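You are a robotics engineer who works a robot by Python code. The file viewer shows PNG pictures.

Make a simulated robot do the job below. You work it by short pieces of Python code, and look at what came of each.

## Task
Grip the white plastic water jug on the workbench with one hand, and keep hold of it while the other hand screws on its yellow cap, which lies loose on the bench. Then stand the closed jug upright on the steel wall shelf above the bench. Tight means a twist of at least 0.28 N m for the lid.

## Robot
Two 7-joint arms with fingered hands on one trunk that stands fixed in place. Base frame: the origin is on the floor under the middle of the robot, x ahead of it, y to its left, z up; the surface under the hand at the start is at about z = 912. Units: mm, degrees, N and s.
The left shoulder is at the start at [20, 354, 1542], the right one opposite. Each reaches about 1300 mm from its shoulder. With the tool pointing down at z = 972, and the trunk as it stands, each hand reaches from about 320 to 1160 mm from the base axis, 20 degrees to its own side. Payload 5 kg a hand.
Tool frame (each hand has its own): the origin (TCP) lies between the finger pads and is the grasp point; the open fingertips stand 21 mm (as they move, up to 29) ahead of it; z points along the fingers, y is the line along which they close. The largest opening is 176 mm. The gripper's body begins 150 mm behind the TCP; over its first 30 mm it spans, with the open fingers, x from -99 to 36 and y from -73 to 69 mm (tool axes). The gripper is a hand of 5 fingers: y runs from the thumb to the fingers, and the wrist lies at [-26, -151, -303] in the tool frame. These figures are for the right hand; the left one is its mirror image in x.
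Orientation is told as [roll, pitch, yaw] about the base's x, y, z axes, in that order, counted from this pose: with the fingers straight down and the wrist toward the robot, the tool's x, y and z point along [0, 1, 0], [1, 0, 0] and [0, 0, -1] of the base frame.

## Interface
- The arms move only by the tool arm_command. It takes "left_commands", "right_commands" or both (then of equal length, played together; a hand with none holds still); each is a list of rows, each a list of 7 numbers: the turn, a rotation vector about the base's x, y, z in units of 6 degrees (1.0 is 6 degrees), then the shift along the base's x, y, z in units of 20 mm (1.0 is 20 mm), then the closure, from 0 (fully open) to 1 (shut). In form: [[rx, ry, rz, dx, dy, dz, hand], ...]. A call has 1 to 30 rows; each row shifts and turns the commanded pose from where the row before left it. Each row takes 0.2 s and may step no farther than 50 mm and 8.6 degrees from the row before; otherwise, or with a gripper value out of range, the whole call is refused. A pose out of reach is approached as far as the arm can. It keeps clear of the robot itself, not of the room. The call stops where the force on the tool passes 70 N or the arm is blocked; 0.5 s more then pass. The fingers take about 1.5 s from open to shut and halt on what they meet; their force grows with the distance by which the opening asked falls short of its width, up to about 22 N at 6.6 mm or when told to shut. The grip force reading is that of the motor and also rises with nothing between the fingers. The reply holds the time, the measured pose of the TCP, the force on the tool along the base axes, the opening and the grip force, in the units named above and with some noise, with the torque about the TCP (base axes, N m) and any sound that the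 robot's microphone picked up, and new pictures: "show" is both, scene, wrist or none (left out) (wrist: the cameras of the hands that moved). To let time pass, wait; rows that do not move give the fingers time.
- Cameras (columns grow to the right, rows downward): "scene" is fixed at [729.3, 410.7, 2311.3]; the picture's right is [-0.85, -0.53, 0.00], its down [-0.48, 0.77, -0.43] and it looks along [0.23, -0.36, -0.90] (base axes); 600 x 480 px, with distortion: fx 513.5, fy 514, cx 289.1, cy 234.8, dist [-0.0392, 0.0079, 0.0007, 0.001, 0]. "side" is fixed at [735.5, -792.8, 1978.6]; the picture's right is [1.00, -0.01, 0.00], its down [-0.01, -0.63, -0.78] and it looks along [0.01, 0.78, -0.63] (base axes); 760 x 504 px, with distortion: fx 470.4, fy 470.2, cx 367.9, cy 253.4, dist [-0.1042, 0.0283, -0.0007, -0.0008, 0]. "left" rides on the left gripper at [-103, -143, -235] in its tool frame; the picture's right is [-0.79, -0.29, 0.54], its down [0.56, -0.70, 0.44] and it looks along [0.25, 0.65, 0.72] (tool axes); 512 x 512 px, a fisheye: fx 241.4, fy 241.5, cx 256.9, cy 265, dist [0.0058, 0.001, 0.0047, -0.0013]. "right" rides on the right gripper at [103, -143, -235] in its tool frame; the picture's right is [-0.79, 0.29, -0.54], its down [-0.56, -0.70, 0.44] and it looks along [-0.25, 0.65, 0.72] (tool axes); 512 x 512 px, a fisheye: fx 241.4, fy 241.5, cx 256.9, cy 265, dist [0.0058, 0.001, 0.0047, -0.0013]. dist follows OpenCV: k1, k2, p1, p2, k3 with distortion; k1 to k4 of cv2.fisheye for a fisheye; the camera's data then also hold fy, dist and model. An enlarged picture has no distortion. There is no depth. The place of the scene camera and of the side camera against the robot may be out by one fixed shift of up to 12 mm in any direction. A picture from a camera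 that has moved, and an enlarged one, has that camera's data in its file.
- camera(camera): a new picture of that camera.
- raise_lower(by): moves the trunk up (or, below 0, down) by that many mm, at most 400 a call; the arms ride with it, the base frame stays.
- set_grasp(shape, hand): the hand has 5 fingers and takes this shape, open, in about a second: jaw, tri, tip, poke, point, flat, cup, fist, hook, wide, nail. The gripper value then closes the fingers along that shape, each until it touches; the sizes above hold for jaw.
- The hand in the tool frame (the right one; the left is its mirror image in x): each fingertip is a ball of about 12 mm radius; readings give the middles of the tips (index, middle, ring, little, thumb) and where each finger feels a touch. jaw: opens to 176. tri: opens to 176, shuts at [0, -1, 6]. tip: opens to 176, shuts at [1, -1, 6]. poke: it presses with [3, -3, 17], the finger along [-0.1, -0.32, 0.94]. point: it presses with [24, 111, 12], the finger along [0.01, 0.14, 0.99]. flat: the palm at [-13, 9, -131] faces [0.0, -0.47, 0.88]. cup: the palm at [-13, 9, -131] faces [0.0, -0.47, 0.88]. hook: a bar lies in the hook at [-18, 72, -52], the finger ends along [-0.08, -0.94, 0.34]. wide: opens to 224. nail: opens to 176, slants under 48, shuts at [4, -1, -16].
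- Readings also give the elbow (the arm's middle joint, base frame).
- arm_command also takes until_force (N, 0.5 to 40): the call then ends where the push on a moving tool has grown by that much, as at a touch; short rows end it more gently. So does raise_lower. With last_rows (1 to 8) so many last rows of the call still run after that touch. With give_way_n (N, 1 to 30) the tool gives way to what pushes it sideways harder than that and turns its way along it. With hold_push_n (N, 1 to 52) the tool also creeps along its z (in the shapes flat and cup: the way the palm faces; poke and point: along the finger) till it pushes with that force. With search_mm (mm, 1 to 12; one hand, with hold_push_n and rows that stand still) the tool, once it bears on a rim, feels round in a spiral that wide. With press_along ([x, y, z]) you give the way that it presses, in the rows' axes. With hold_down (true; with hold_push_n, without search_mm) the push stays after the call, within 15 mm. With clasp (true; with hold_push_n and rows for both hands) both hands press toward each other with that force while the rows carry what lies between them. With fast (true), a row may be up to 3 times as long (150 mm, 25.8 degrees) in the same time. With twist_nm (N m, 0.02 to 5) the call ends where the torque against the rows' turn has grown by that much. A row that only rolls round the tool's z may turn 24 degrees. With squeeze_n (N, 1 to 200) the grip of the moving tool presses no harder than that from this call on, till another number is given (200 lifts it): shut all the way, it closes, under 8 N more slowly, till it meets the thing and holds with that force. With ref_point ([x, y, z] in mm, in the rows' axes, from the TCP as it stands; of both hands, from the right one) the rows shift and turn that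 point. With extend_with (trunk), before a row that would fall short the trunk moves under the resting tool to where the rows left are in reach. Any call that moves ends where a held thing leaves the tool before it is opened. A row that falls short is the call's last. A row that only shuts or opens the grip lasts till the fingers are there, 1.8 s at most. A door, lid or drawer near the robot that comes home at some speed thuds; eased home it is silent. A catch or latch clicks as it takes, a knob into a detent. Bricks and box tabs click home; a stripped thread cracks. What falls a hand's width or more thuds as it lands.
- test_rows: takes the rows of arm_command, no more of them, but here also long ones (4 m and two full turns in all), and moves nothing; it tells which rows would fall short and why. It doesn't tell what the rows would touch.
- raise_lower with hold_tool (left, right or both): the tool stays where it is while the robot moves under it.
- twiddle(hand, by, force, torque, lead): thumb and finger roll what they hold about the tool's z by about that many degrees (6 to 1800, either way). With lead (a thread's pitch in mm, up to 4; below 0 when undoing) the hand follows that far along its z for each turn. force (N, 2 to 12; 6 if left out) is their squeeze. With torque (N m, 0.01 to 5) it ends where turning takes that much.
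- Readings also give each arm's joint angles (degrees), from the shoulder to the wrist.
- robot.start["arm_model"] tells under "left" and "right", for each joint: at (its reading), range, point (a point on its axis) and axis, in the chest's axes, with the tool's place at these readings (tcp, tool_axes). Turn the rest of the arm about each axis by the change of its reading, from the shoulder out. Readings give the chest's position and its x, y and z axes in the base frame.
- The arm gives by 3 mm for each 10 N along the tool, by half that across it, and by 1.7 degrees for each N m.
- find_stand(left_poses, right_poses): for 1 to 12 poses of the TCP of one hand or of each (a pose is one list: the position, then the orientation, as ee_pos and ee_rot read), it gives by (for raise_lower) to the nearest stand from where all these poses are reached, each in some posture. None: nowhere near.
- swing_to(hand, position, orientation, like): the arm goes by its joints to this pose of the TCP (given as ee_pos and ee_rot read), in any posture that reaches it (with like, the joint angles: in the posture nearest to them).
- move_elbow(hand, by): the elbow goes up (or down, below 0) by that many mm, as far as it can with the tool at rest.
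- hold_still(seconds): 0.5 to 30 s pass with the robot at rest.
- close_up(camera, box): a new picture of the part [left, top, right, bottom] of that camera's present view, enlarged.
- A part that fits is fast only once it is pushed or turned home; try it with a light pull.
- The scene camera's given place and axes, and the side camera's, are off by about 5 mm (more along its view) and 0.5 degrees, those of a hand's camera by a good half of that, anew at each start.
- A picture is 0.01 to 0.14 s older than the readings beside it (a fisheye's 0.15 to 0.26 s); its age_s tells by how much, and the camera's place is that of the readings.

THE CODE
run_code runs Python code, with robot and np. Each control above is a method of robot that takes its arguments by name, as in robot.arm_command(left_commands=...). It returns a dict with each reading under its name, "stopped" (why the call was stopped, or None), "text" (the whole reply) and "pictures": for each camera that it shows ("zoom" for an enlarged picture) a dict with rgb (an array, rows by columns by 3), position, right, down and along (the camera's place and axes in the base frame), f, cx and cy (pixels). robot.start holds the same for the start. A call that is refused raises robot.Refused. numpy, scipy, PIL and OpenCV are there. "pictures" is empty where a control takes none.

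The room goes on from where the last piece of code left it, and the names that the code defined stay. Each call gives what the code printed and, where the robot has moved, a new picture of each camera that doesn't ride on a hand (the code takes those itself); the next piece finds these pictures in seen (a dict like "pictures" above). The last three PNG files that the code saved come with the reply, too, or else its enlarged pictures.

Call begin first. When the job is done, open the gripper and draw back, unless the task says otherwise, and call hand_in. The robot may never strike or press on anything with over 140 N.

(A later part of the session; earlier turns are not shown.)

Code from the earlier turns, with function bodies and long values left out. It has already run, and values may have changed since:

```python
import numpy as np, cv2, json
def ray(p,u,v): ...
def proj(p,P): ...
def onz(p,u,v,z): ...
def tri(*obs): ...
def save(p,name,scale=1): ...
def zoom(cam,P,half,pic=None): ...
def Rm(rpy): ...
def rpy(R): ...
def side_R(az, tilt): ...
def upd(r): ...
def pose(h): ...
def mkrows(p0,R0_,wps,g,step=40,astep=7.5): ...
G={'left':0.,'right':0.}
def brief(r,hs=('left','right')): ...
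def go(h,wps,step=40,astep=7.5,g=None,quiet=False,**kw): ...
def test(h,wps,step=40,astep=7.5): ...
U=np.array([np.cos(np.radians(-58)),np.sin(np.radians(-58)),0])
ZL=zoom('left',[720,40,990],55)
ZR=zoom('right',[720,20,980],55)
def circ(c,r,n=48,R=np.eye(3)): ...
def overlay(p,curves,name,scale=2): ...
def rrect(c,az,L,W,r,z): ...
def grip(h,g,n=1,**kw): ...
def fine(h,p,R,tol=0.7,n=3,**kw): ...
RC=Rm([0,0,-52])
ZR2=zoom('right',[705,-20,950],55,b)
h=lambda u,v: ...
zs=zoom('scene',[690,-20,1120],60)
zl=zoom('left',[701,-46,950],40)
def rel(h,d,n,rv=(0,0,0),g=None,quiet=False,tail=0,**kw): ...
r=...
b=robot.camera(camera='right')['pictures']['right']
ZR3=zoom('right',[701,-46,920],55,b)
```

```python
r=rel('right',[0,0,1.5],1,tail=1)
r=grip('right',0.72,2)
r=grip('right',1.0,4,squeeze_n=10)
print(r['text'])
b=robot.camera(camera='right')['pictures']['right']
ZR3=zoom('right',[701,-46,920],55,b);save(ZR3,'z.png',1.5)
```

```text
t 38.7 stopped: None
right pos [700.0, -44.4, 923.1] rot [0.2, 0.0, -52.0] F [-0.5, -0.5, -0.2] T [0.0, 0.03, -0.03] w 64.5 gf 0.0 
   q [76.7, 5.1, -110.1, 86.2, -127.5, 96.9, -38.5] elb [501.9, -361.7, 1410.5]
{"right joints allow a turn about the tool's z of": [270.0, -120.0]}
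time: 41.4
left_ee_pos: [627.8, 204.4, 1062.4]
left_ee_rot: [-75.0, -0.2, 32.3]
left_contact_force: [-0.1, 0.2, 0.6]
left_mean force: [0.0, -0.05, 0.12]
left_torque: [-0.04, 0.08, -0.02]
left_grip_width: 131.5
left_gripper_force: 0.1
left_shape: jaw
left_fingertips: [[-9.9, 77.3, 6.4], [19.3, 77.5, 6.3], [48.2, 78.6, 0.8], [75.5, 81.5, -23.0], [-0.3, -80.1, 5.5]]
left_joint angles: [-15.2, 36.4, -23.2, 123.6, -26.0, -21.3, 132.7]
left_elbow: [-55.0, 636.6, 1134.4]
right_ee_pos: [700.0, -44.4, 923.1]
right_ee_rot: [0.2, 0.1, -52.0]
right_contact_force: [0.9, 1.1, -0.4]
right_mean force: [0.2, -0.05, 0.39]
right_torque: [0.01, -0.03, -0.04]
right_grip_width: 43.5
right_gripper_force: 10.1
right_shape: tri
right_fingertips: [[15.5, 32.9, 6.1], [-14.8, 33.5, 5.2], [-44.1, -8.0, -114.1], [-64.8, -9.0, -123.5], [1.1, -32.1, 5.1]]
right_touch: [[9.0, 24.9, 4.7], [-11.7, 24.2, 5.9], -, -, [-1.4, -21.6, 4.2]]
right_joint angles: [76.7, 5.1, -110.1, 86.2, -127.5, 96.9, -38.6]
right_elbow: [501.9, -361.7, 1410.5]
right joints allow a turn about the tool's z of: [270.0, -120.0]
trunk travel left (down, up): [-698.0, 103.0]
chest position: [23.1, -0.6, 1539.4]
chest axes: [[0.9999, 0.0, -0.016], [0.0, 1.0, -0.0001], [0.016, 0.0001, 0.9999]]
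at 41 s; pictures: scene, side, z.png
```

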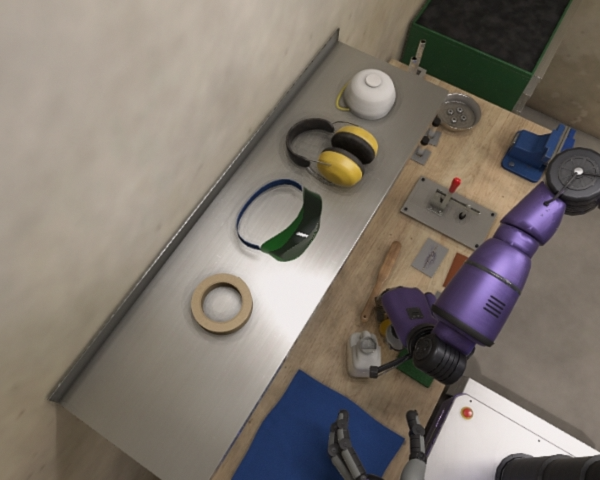

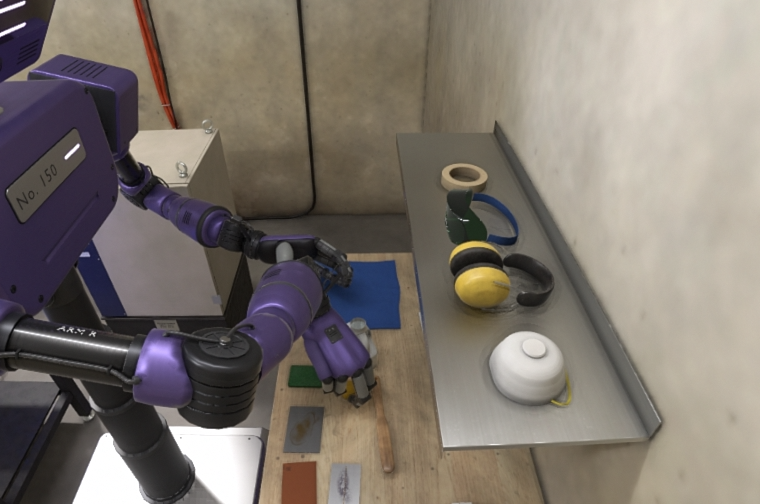

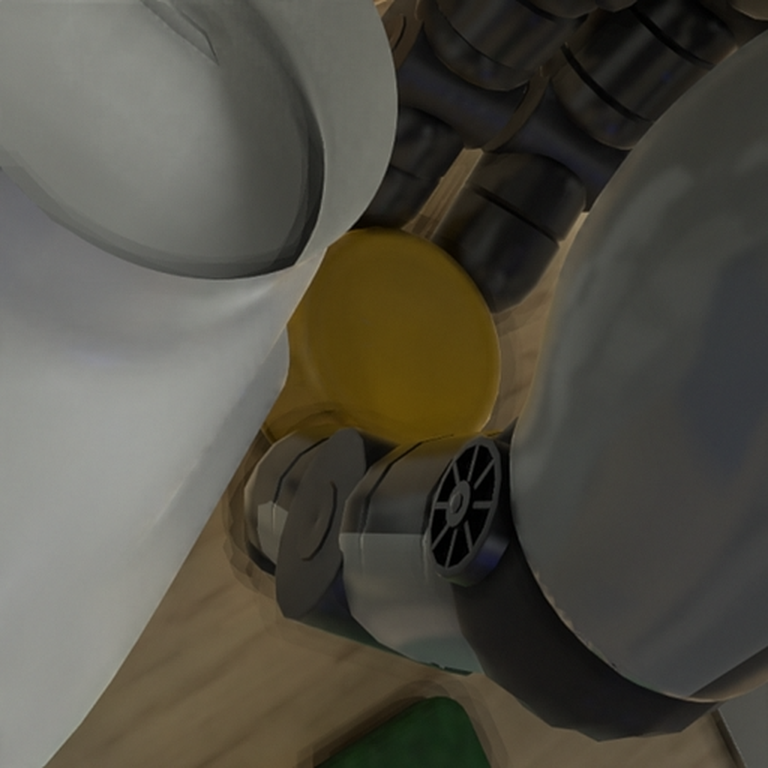

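```python
r=rel('right',[0,0,24],4)
r=rel('right',[-10,-10,150],8)
r=go('right',[([690,-110,1120],Rm([0,0,10]))],step=25,astep=6)
print(r['right_touch'],r['right_fingertips'])
b=robot.camera(camera='right')['pictures']['right']
p,R=pose('right')
ZR4=zoom('right',p,40,b)
cc=p+R@[0.5,2,0]
cur=[circ(cc,23),circ(cc-[0,0,21.5],23)]
overlay(ZR4,cur,'z.png');
zl=zoom('left',p,30);overlay(zl,cur,'l.png',1.5);
```

```text
t 42.6 stopped: None
right pos [701.5, -44.9, 945.6] rot [0.2, 0.0, -52.0] F [0.0, -0.3, -0.2] T [-0.05, 0.06, 0.01] w 43.5 gf 10.0 
   q [78.2, 5.7, -109.2, 88.0, -126.4, 98.3, -38.5] elb [507.0, -368.6, 1423.7]
{'right_touch': [[8.9, 24.0, 5.6], [-12.2, 24.2, 6.1], None, None, [-1.5, -21.1, 3.5]], "right joints allow a turn about the tool's z of": [270.0, -110.0]}
t 44.7 stopped: None
right pos [692.0, -52.7, 1099.7] rot [0.2, 0.1, -52.0] F [0.3, -0.5, -1.1] T [0.05, -0.04, 0.03] w 43.5 gf 10.3 
   q [89.0, 9.1, -103.8, 98.1, -116.7, 105.5, -38.7] elb [517.8, -398.3, 1520.0]
{'right_touch': [[9.8, 24.1, 4.6], [-12.0, 24.7, 6.4], None, None, [-0.3, -20.9, 4.0]], "right joints allow a turn about the tool's z of": [230.0, -110.0]}
t 47.6 stopped: None
right pos [692.0, -111.8, 1118.1] rot [-0.3, 0.0, 10.2] F [-0.1, 0.5, -0.1] T [0.02, -0.04, 0.01] w 42.6 gf 10.1 
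   q [97.5, 32.4, -112.5, 118.8, -134.0, 66.6, -89.2] elb [458.4, -591.2, 1583.0]
{'right_touch': [[11.3, 25.4, 5.9], [-11.6, 22.9, 6.5], None, None, [-0.2, -19.9, 5.0]], "right joints allow a turn about the tool's z of": [300.0, -40.0]}
[[11.3, 25.4, 5.9], [-11.6, 22.9, 6.5], None, None, [-0.2, -19.9, 5.0]] [[14.4, 34.5, 6.0], [-15.7, 31.7, 6.0], [-44.1, -8.0, -114.1], [-64.8, -9.0, -123.5], [-0.3, -31.3, 4.1]]
at 48 s; pictures: scene, side, z.png, l.png
```

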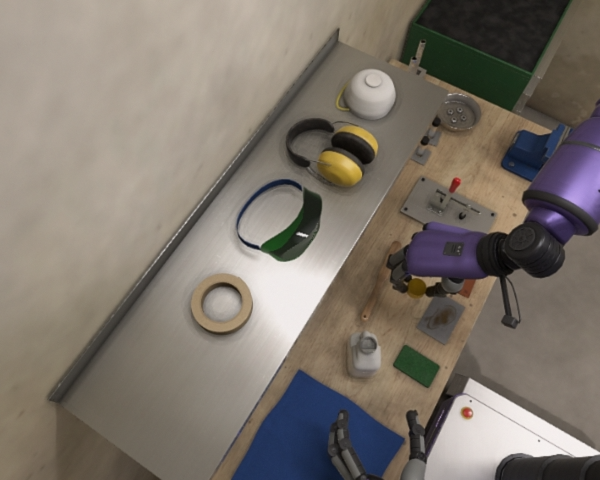

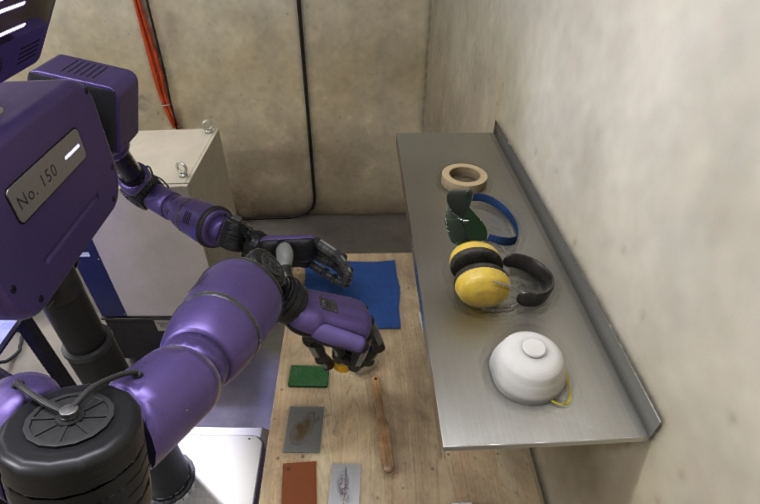

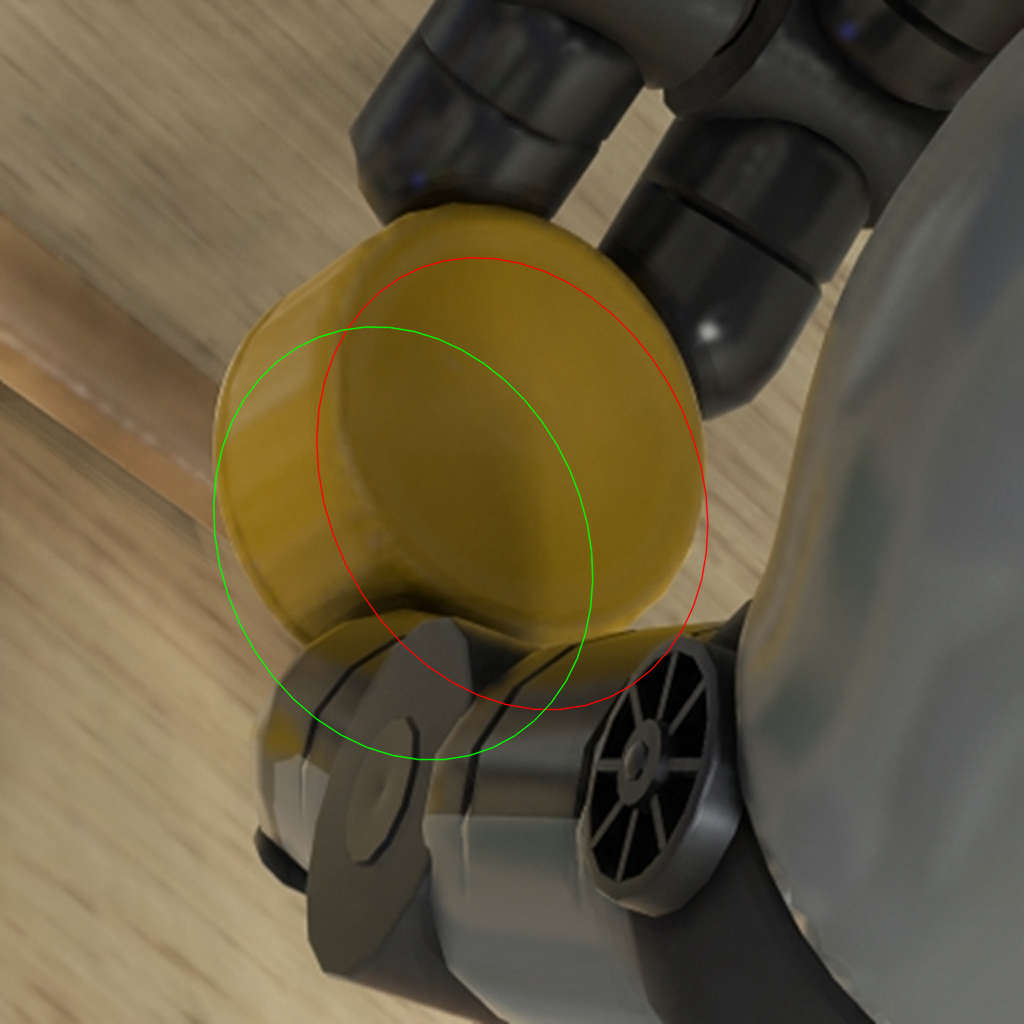

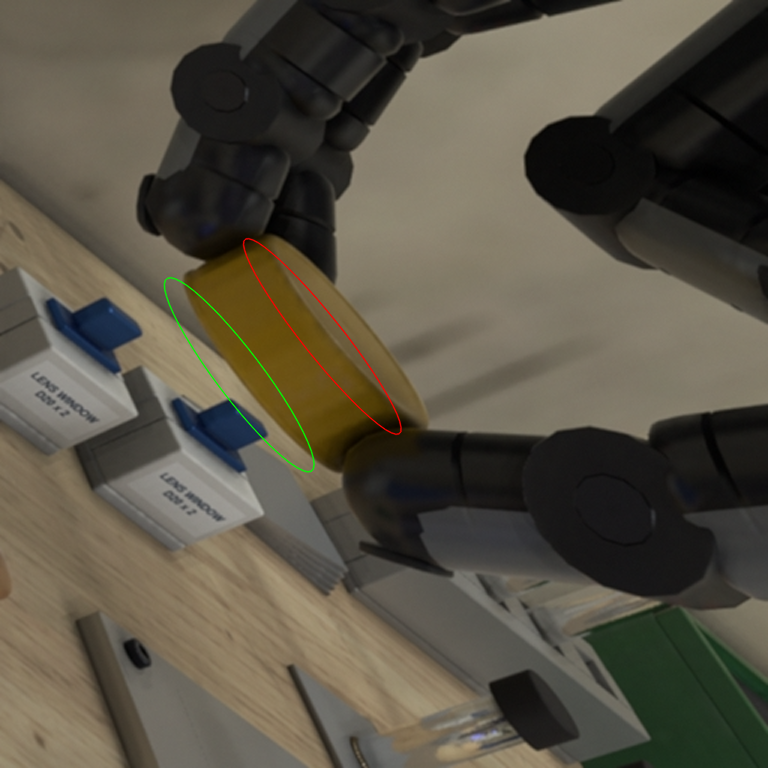

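```python
JC=np.array([726.5,60.5,0]);V=np.array([-U[1],U[0],0])
def onplane(p,u,v,P0,n):
    o,d=ray(p,u,v);return o+d*((P0-o)@n)/(d@n)
JR=np.array([728.4,61.8,0])
for nm,uv in dict(cut_top=(515,490),cut_bot=(515,560),shoulder=(380,475),front=(275,560),labelL=(290,562),labelR=(610,612),base=(450,686)).items():
    P=onplane(ZR,*h(*uv),JR-V*37,V);print(nm,round((P-JR)@U,1),round(P[2],1))
RL=side_R(-58,15)
GP=JC-U*14+[0,0,990]
print(GP)
w=[(GP-U*110+[0,0,12],RL),(GP,RL)]
test('left',w)
go('left',w[:1],step=15)
a=robot.camera(camera='left')['pictures']['left'];save(a,'l.png',1.5)
zs=zoom('scene',GP-U*60,60);save(zs,'s.png',1.5)
```

```text
cut_top 6.5 1013.4
cut_bot 8.9 981.9
shoulder -20.7 1010.1
front -41.3 965.6
labelL -38.3 965.6
labelR 33.1 962.5
base -1.7 909.7
[719.08  72.37 990.  ]
5 every row is in reach
left fingertips at the last pose, as now bent (base frame): [[791.0, 106.0, 998.0], [787.0, 112.0, 970.0], [781.0, 124.0, 944.0], [766.0, 152.0, 924.0], [655.0, 26.0, 989.0]]
t 49.3 stopped: None
left pos [661.3, 164.7, 1002.9] rot [-75.3, -0.2, 32.3] F [-0.6, -0.8, -0.3] T [0.01, 0.04, 0.03] w 131.5 gf 0.1 
   q [-11.1, 28.5, -26.1, 113.5, -31.4, -16.9, 132.9] elb [-33.5, 576.7, 1096.9]
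{'right_touch': [[10.1, 24.2, 6.2], [-11.0, 23.0, 6.0], None, None, [0.0, -19.4, 4.9]], "left joints allow a turn about the tool's z of": [310.0, -150.0]}
at 49 s; pictures: scene, side, l.png, s.png
```

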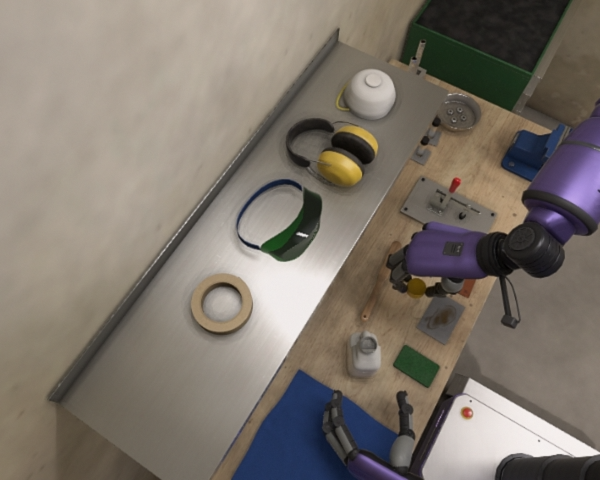

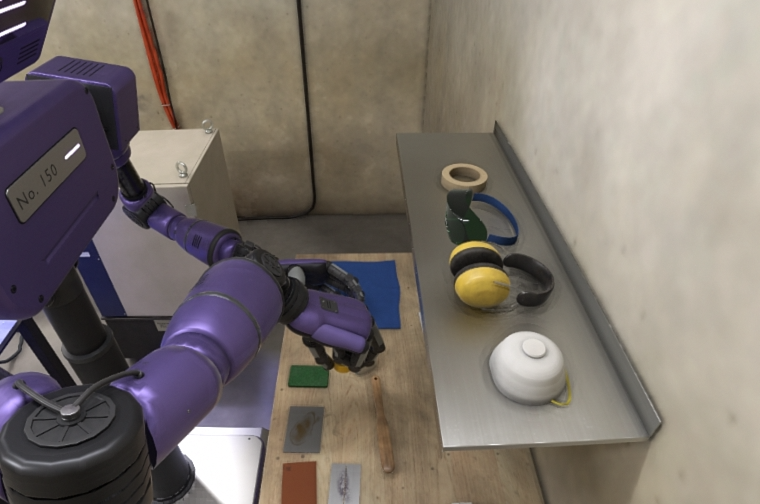

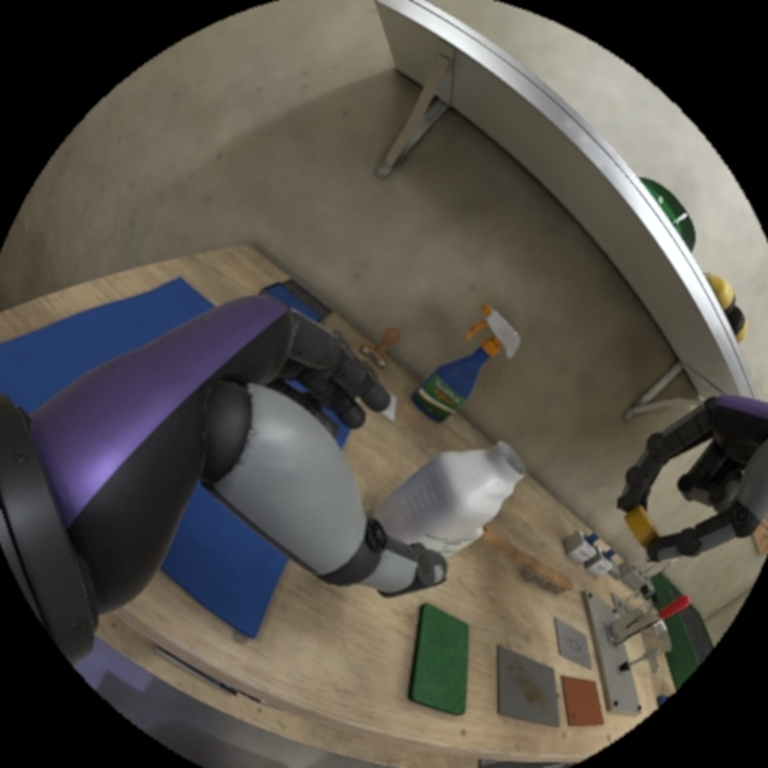

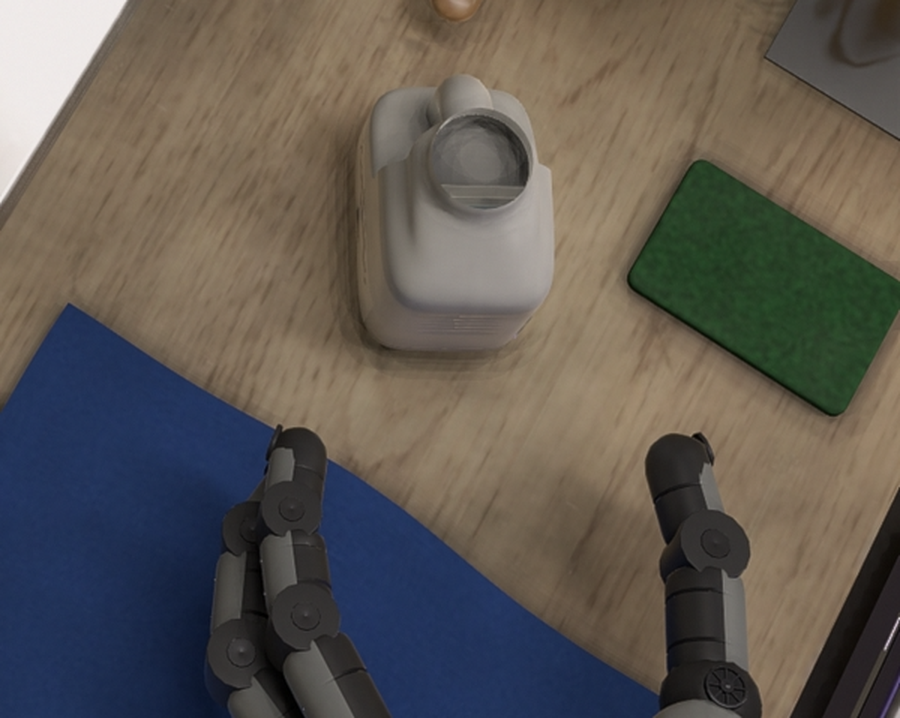

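```python
GP=JC-U*15+[0,0,989]
r=go('left',[(GP,RL)],step=8,until_force=4)
zs=zoom('scene',GP,50);save(zs,'s0.png',1.2)
if not r['stopped']:
    r=grip('left',0.48,2);brief(r,('left',))
    zs=zoom('scene',GP,50);save(zs,'s1.png',1.2)
    zl=zoom('left',GP+[0,0,20],70);save(zl,'l.png',1.5)
```

```text
t 54.0 stopped: None
left pos [719.7, 75.6, 989.0] rot [-74.6, 0.5, 31.8] F [-0.4, -0.5, 0.6] T [0.05, 0.04, 0.01] w 131.5 gf 0.1 
   q [-1.7, 20.2, -32.4, 105.5, -29.6, -20.8, 127.5] elb [32.2, 506.9, 1063.8]
{'right_touch': [[11.7, 24.0, 6.2], [-11.1, 22.9, 6.4], None, None, [-0.6, -20.3, 4.8]], "left joints allow a turn about the tool's z of": [300.0, -160.0]}
t 55.5 stopped: None
left pos [719.3, 76.0, 988.8] rot [-74.6, 0.5, 31.8] F [0.0, 0.3, 0.8] T [0.01, 0.0, 0.01] w 90.7 gf 0.1 
   q [-1.7, 20.3, -32.4, 105.6, -29.6, -20.9, 127.5] elb [35.9, 509.6, 1065.7]
{'left_mean force': [0.01, 0.0, 0.23], 'right_mean force': [0.22, -0.15, -0.26], 'right_touch': [[11.7, 23.4, 5.6], [-10.9, 23.1, 6.0], None, None, [0.8, -19.3, 5.0]], "left joints allow a turn about the tool's z of": [300.0, -160.0]}
at 55 s; pictures: scene, side, s0.png, s1.png, l.png
```

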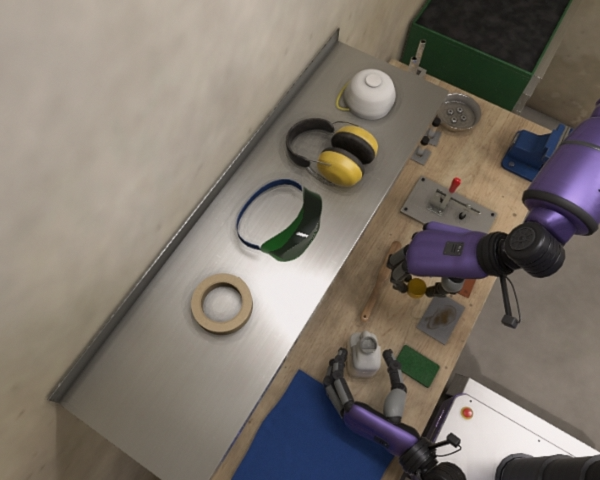

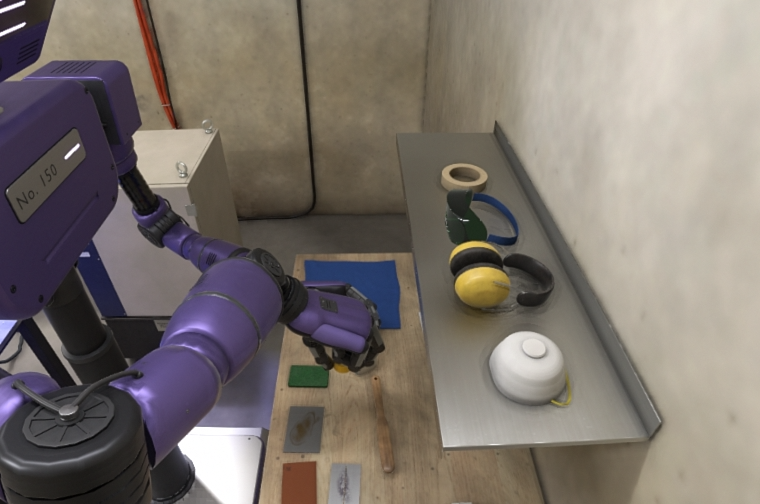

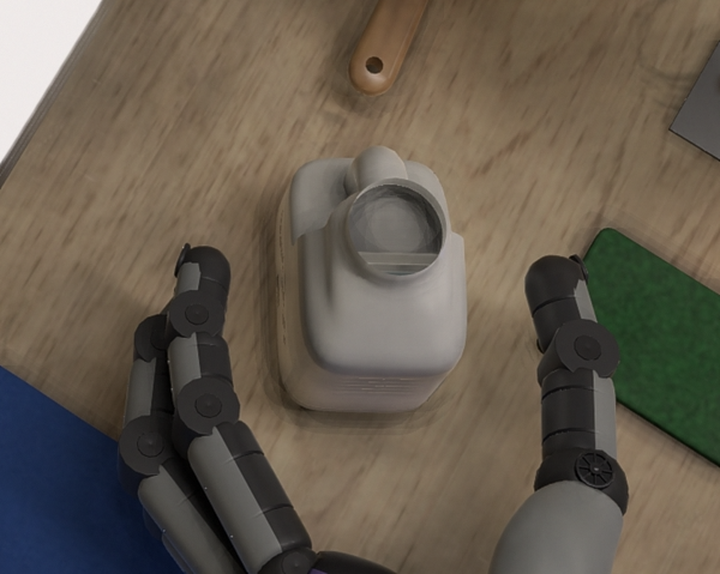

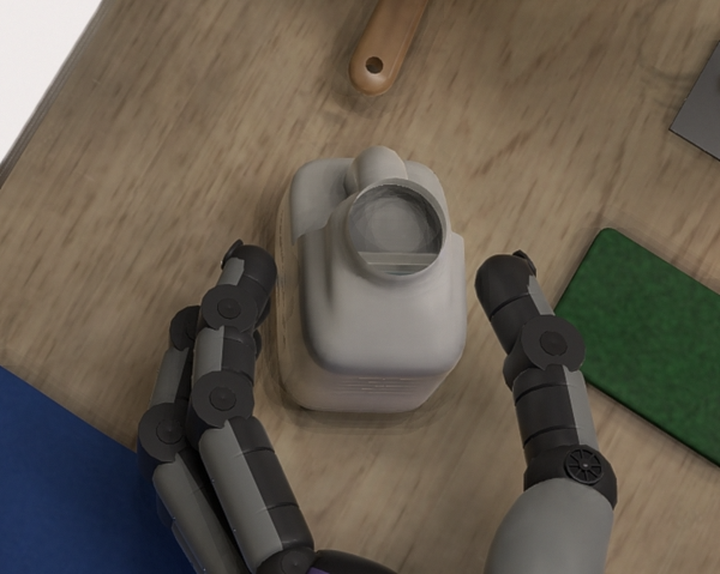

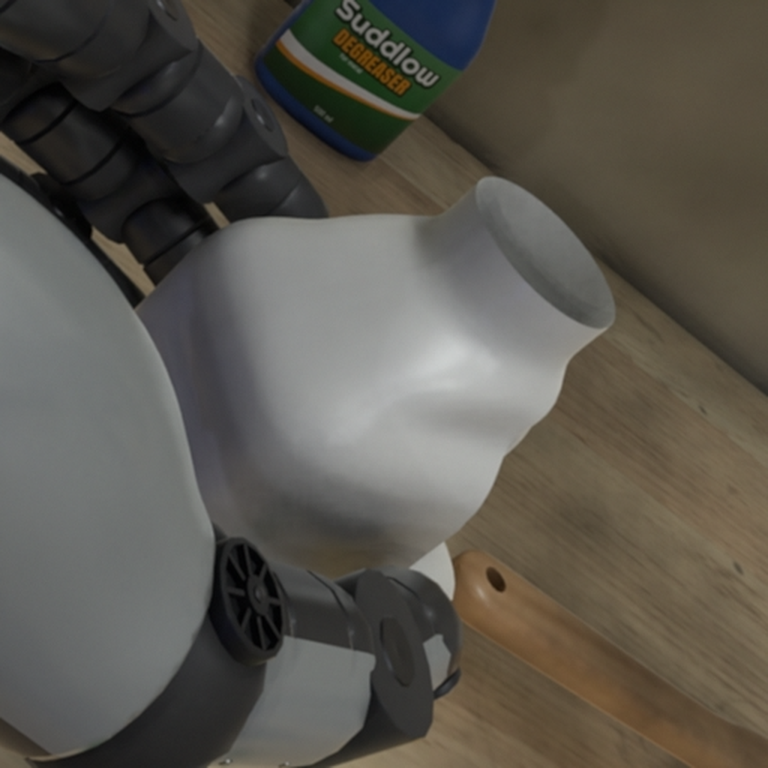

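```python
r=rel('left',-V*2+U*2,2,tail=1)
ZLa=zoom('left',[726,60,1020],60)
r=grip('left',1.0,8,squeeze_n=5);brief(r,('left',));print(r['left_fingertips'])
zs=zoom('scene',GP,50);save(zs,'s1.png',1.2)
zl=zoom('left',[726,60,1020],60)
N0=np.array([726.4,60.4,1057.6])
im=np.concatenate([overlay(ZLa,[circ(N0,21)],None,1.4),overlay(zl,[circ(N0,21)],None,1.4)],1);save(im,'l.png')
```

```text
t 56.1 stopped: None
left pos [718.6, 71.0, 987.3] rot [-74.6, 0.5, 31.8] F [-0.5, 0.6, 0.3] T [0.02, -0.03, 0.01] w 90.7 gf 0.1 
   q [-1.8, 20.0, -32.5, 105.6, -29.8, -21.0, 127.4] elb [37.3, 508.2, 1062.7]
{'right_touch': [[10.7, 24.6, 6.2], [-11.1, 22.9, 5.9], None, None, [0.3, -20.1, 4.8]], "left joints allow a turn about the tool's z of": [300.0, -160.0]}
t 58.9 stopped: None
left pos [719.0, 71.2, 987.3] rot [-74.5, 0.4, 31.8] F [1.0, 0.1, 0.1] T [0.02, -0.06, 0.01] w 70.4 gf 5.2 
   q [-1.8, 20.0, -32.4, 105.6, -29.9, -20.9, 127.3] elb [37.3, 508.2, 1062.7]
{'left_mean force': [1.2, 0.59, 0.25], 'left_touch': [[-7.6, 37.0, 7.3], [19.7, 38.9, 7.1], [48.5, 36.7, 0.9], None, [-0.6, -36.6, 5.0]], 'right_mean force': [0.0, -0.12, 0.02], 'right_touch': [[11.8, 23.2, 5.5], [-10.9, 23.8, 5.3], None, None, [-0.1, -19.8, 5.3]], "left joints allow a turn about the tool's z of": [300.0, -160.0]}
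[[-10.4, 46.8, 7.1], [18.8, 49.0, 7.2], [48.1, 47.4, 0.7], [73.8, 45.8, -20.6], [0.3, -49.1, 5.6]]
at 59 s; pictures: scene, side, s1.png, l.png
```

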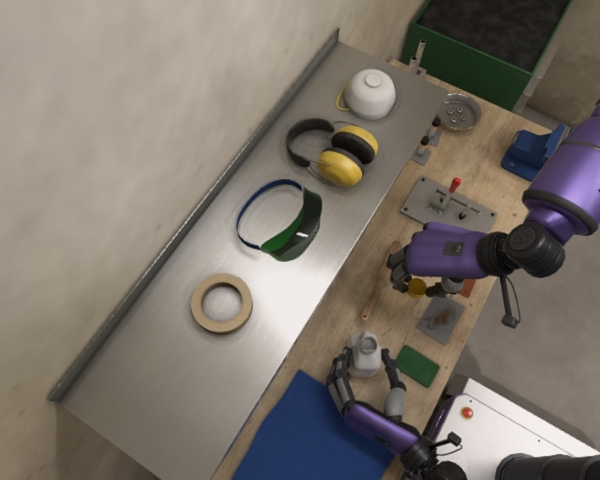

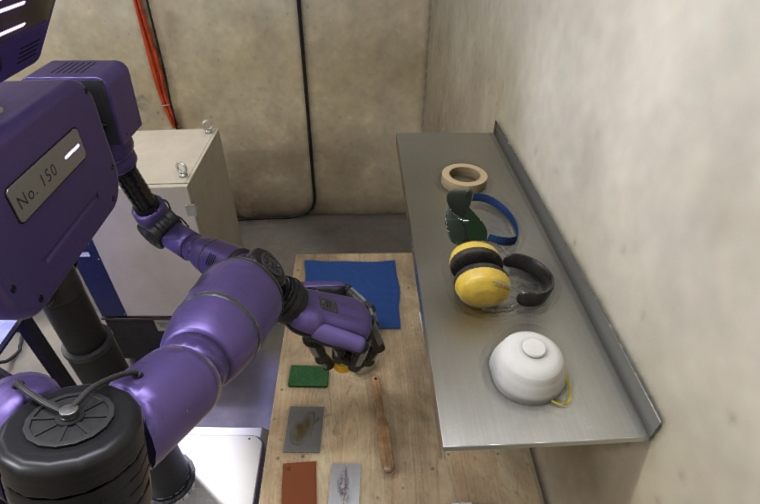

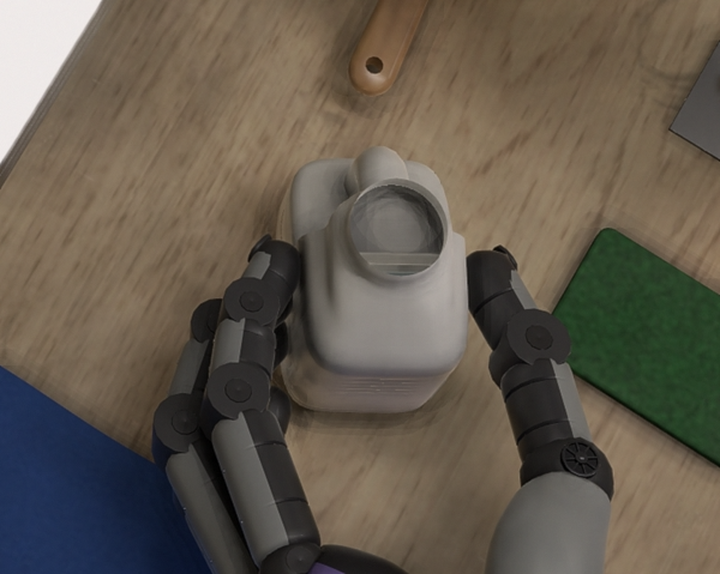

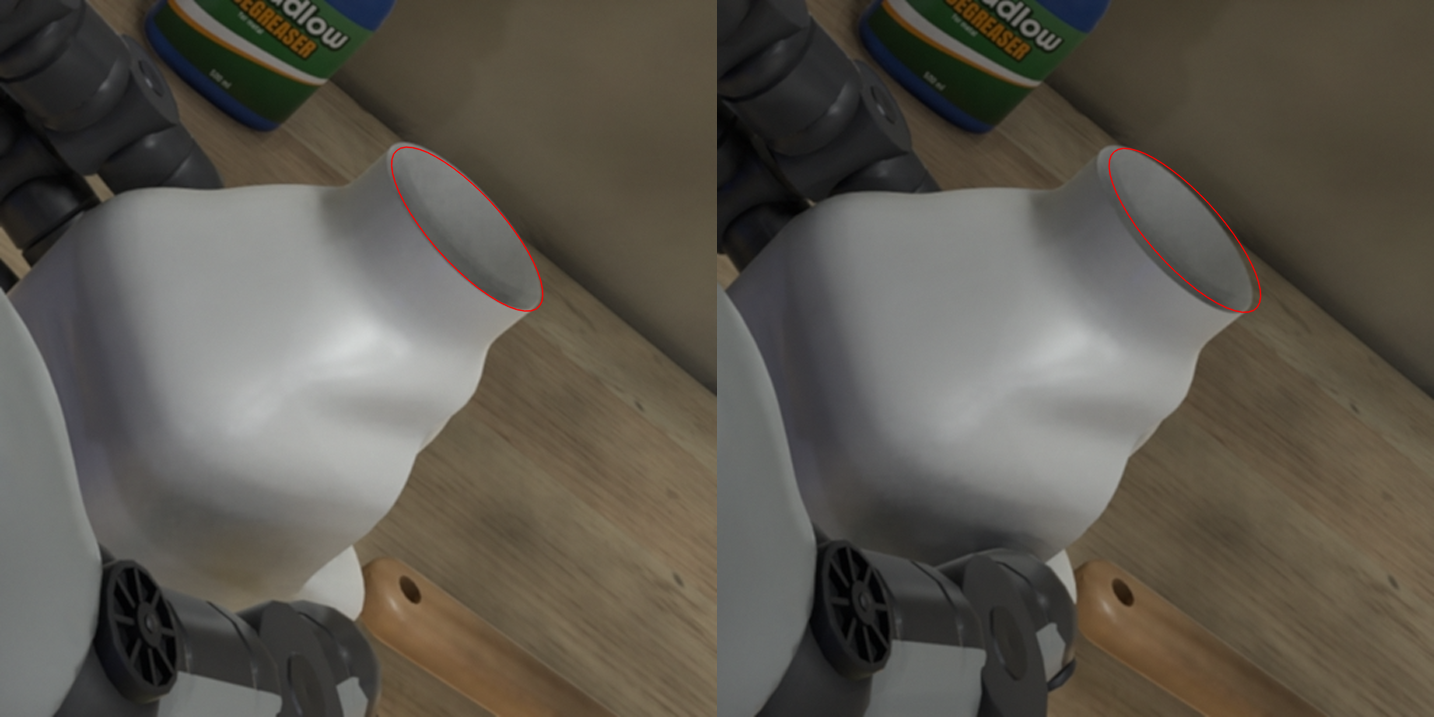

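```python
r=grip('left',1.0,4,squeeze_n=12);brief(r,('left',))
r=grip('left',1.0,5,squeeze_n=200);brief(r,('left',));print(r['left_fingertips'])
zs=zoom('scene',GP,50);save(zs,'s1.png',1.2)
zl=zoom('left',[726,60,1020],60)
overlay(zl,[circ(N0,21)],'l.png',1.4);
```

```text
t 59.8 stopped: None
left pos [719.0, 71.1, 987.4] rot [-74.6, 0.1, 31.8] F [1.7, 0.2, -0.7] T [0.06, -0.14, 0.02] w 69.1 gf 12.3 
   q [-1.8, 19.9, -32.3, 105.5, -30.1, -20.7, 127.3] elb [36.4, 503.5, 1062.5]
{'left_mean force': [0.96, 0.22, 0.17], 'left_touch': [[-8.4, 36.8, 6.2], [19.7, 37.9, 7.5], [48.0, 36.3, 0.7], None, [-1.0, -36.5, 4.8]], 'right_mean force': [-0.21, 0.16, -0.03], 'right_touch': [[11.2, 23.9, 5.8], [-11.0, 22.5, 5.8], None, None, [-0.2, -19.6, 4.8]], "left joints allow a turn about the tool's z of": [300.0, -160.0]}
t 60.9 stopped: None
left pos [718.7, 71.0, 987.4] rot [-74.5, 0.0, 31.8] F [0.7, 1.2, 1.2] T [0.03, -0.14, 0.04] w 66.9 gf 22.1 
   q [-2.0, 19.7, -32.2, 105.5, -30.4, -20.5, 127.3] elb [33.1, 505.4, 1062.3]
{'left_mean force': [0.87, 0.88, 0.12], 'left_touch': [[-7.6, 36.8, 6.9], [19.2, 38.1, 6.9], [48.1, 37.2, 1.0], None, [-0.2, -35.6, 4.9]], 'right_mean force': [-0.29, -0.04, -0.02], 'right_touch': [[10.7, 23.7, 6.2], [-10.0, 22.8, 5.9], None, None, [0.2, -20.1, 5.7]], "left joints allow a turn about the tool's z of": [300.0, -160.0]}
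[[-10.4, 45.7, 7.3], [19.5, 48.1, 7.6], [48.3, 46.7, 0.2], [74.2, 43.8, -21.2], [0.9, -46.9, 5.3]]
at 61 s; pictures: scene, side, s1.png, l.png
```

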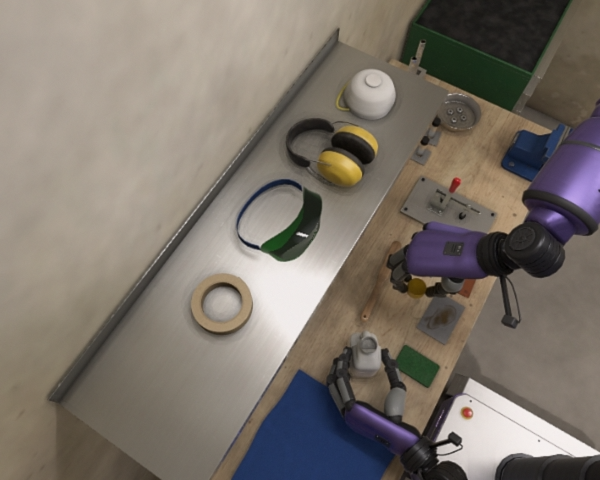

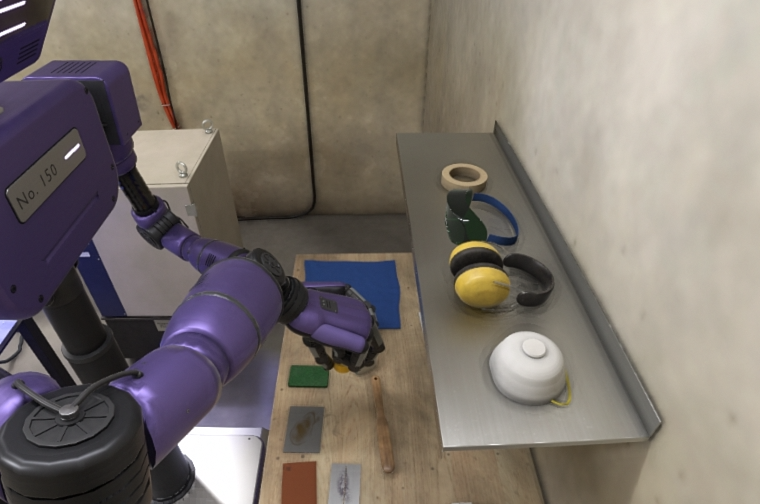

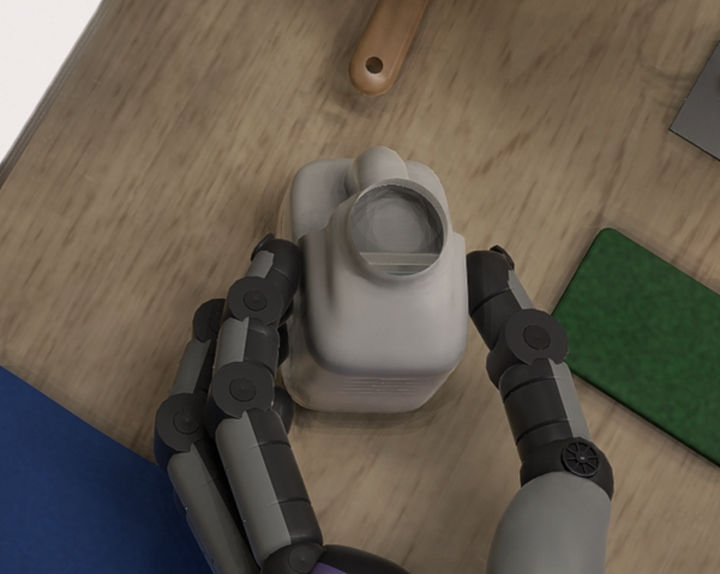

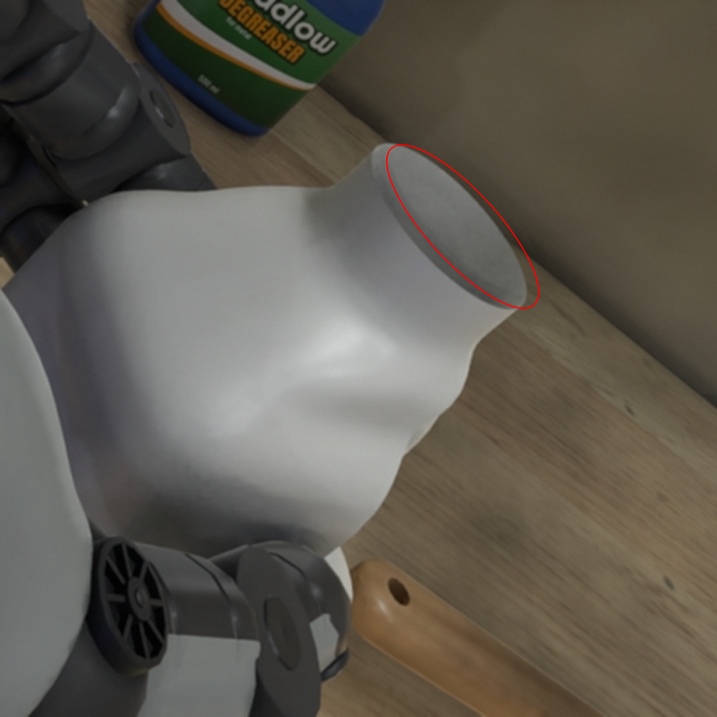

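```python
RS=Rm([0,0,25])
capT=np.array([0.3,3,0])
T=np.array([726,60.5,1089])-RS@capT
w=[([715,10,1125],RS),(T+[0,0,25],RS),(T,RS)]
test('right',w+[(T-[0,0,28],RS),(T-[0,0,28],Rm([0,0,-80]))])
go('right',w[:2],step=20)
go('right',w[2:],step=5,until_force=3)
r=upd(robot.hold_still(seconds=0.6));brief(r)
A=zoom('left',[726,60,1068],36);B=zoom('right',[726,60,1068],40);Cc=zoom('scene',[726,60,1068],25);Dd=zoom('side',[726,60,1068],25)
save(A,'l.png',2);save(B,'r.png',2)
save(np.concatenate([cv2.resize(Cc['rgb'],(600,480)),cv2.resize(Dd['rgb'],(724,480))],1),'s.png')
```

```text
23 every row is in reach
right fingertips at the last pose, as now bent (base frame): [[741.0, 29.0, 1053.0], [712.0, 25.0, 1053.0], [676.0, 59.0, 1174.0], [655.0, 56.0, 1183.0], [715.0, 90.0, 1055.0]]
t 63.5 stopped: None
right pos [720.5, 58.2, 1112.9] rot [0.2, 0.1, 24.6] F [-0.4, -0.6, -0.4] T [0.05, -0.03, -0.04] w 40.0 gf 9.7 
   q [95.9, 16.1, -110.2, 103.3, -128.2, 57.5, -100.9] elb [507.0, -461.7, 1579.3]
{'left_touch': [[-8.3, 36.6, 6.8], [20.1, 37.2, 6.3], [48.6, 35.9, 0.9], None, [-1.5, -37.1, 4.7]], 'right_touch': [[10.6, 24.0, 5.6], [-11.0, 23.1, 6.4], None, None, [-0.2, -19.5, 5.5]], "right joints allow a turn about the tool's z of": [150.0, -40.0]}
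t 65.0 stopped: None
right pos [723.6, 60.2, 1088.4] rot [0.0, -0.3, 25.2] F [-0.1, -1.1, -0.4] T [0.05, -0.07, 0.0] w 40.0 gf 9.4 
   q [94.0, 15.7, -111.1, 102.2, -130.8, 56.5, -100.4] elb [507.8, -455.7, 1557.9]
{'left_touch': [[-7.9, 37.8, 7.6], [20.0, 38.3, 6.0], [47.8, 37.8, 0.9], None, [-1.3, -37.1, 5.4]], 'right_touch': [[10.8, 24.1, 6.2], [-10.5, 22.5, 6.2], None, None, [-0.1, -20.2, 4.6]], "right joints allow a turn about the tool's z of": [140.0, -30.0]}
t 65.6 stopped: None
left pos [718.5, 70.8, 987.4] rot [-74.7, 0.0, 31.7] F [-0.4, -0.4, 1.3] T [0.07, -0.1, -0.02] w 67.2 gf 22.1 
   q [-1.7, 20.1, -32.6, 105.6, -30.8, -20.9, 128.1] elb [40.0, 509.5, 1065.7]
right pos [724.1, 61.4, 1088.0] rot [0.0, -0.2, 25.2] F [0.0, -0.2, 0.1] T [-0.02, 0.0, 0.0] w 40.0 gf 9.7 
   q [94.0, 15.7, -111.1, 102.1, -130.7, 56.4, -100.5] elb [507.8, -455.7, 1557.9]
{'left_mean force': [0.22, -0.1, 1.45], 'left_touch': [[-8.4, 37.5, 7.3], [20.0, 37.5, 7.8], [47.9, 36.0, 1.0], None, [-0.7, -36.6, 5.1]], 'right_mean force': [0.11, -0.4, 0.19], 'right_touch': [[11.2, 24.8, 6.5], [-11.2, 23.0, 5.4], None, None, [-0.2, -20.4, 5.2]]}
at 66 s; pictures: scene, side, l.png, r.png, s.png
```

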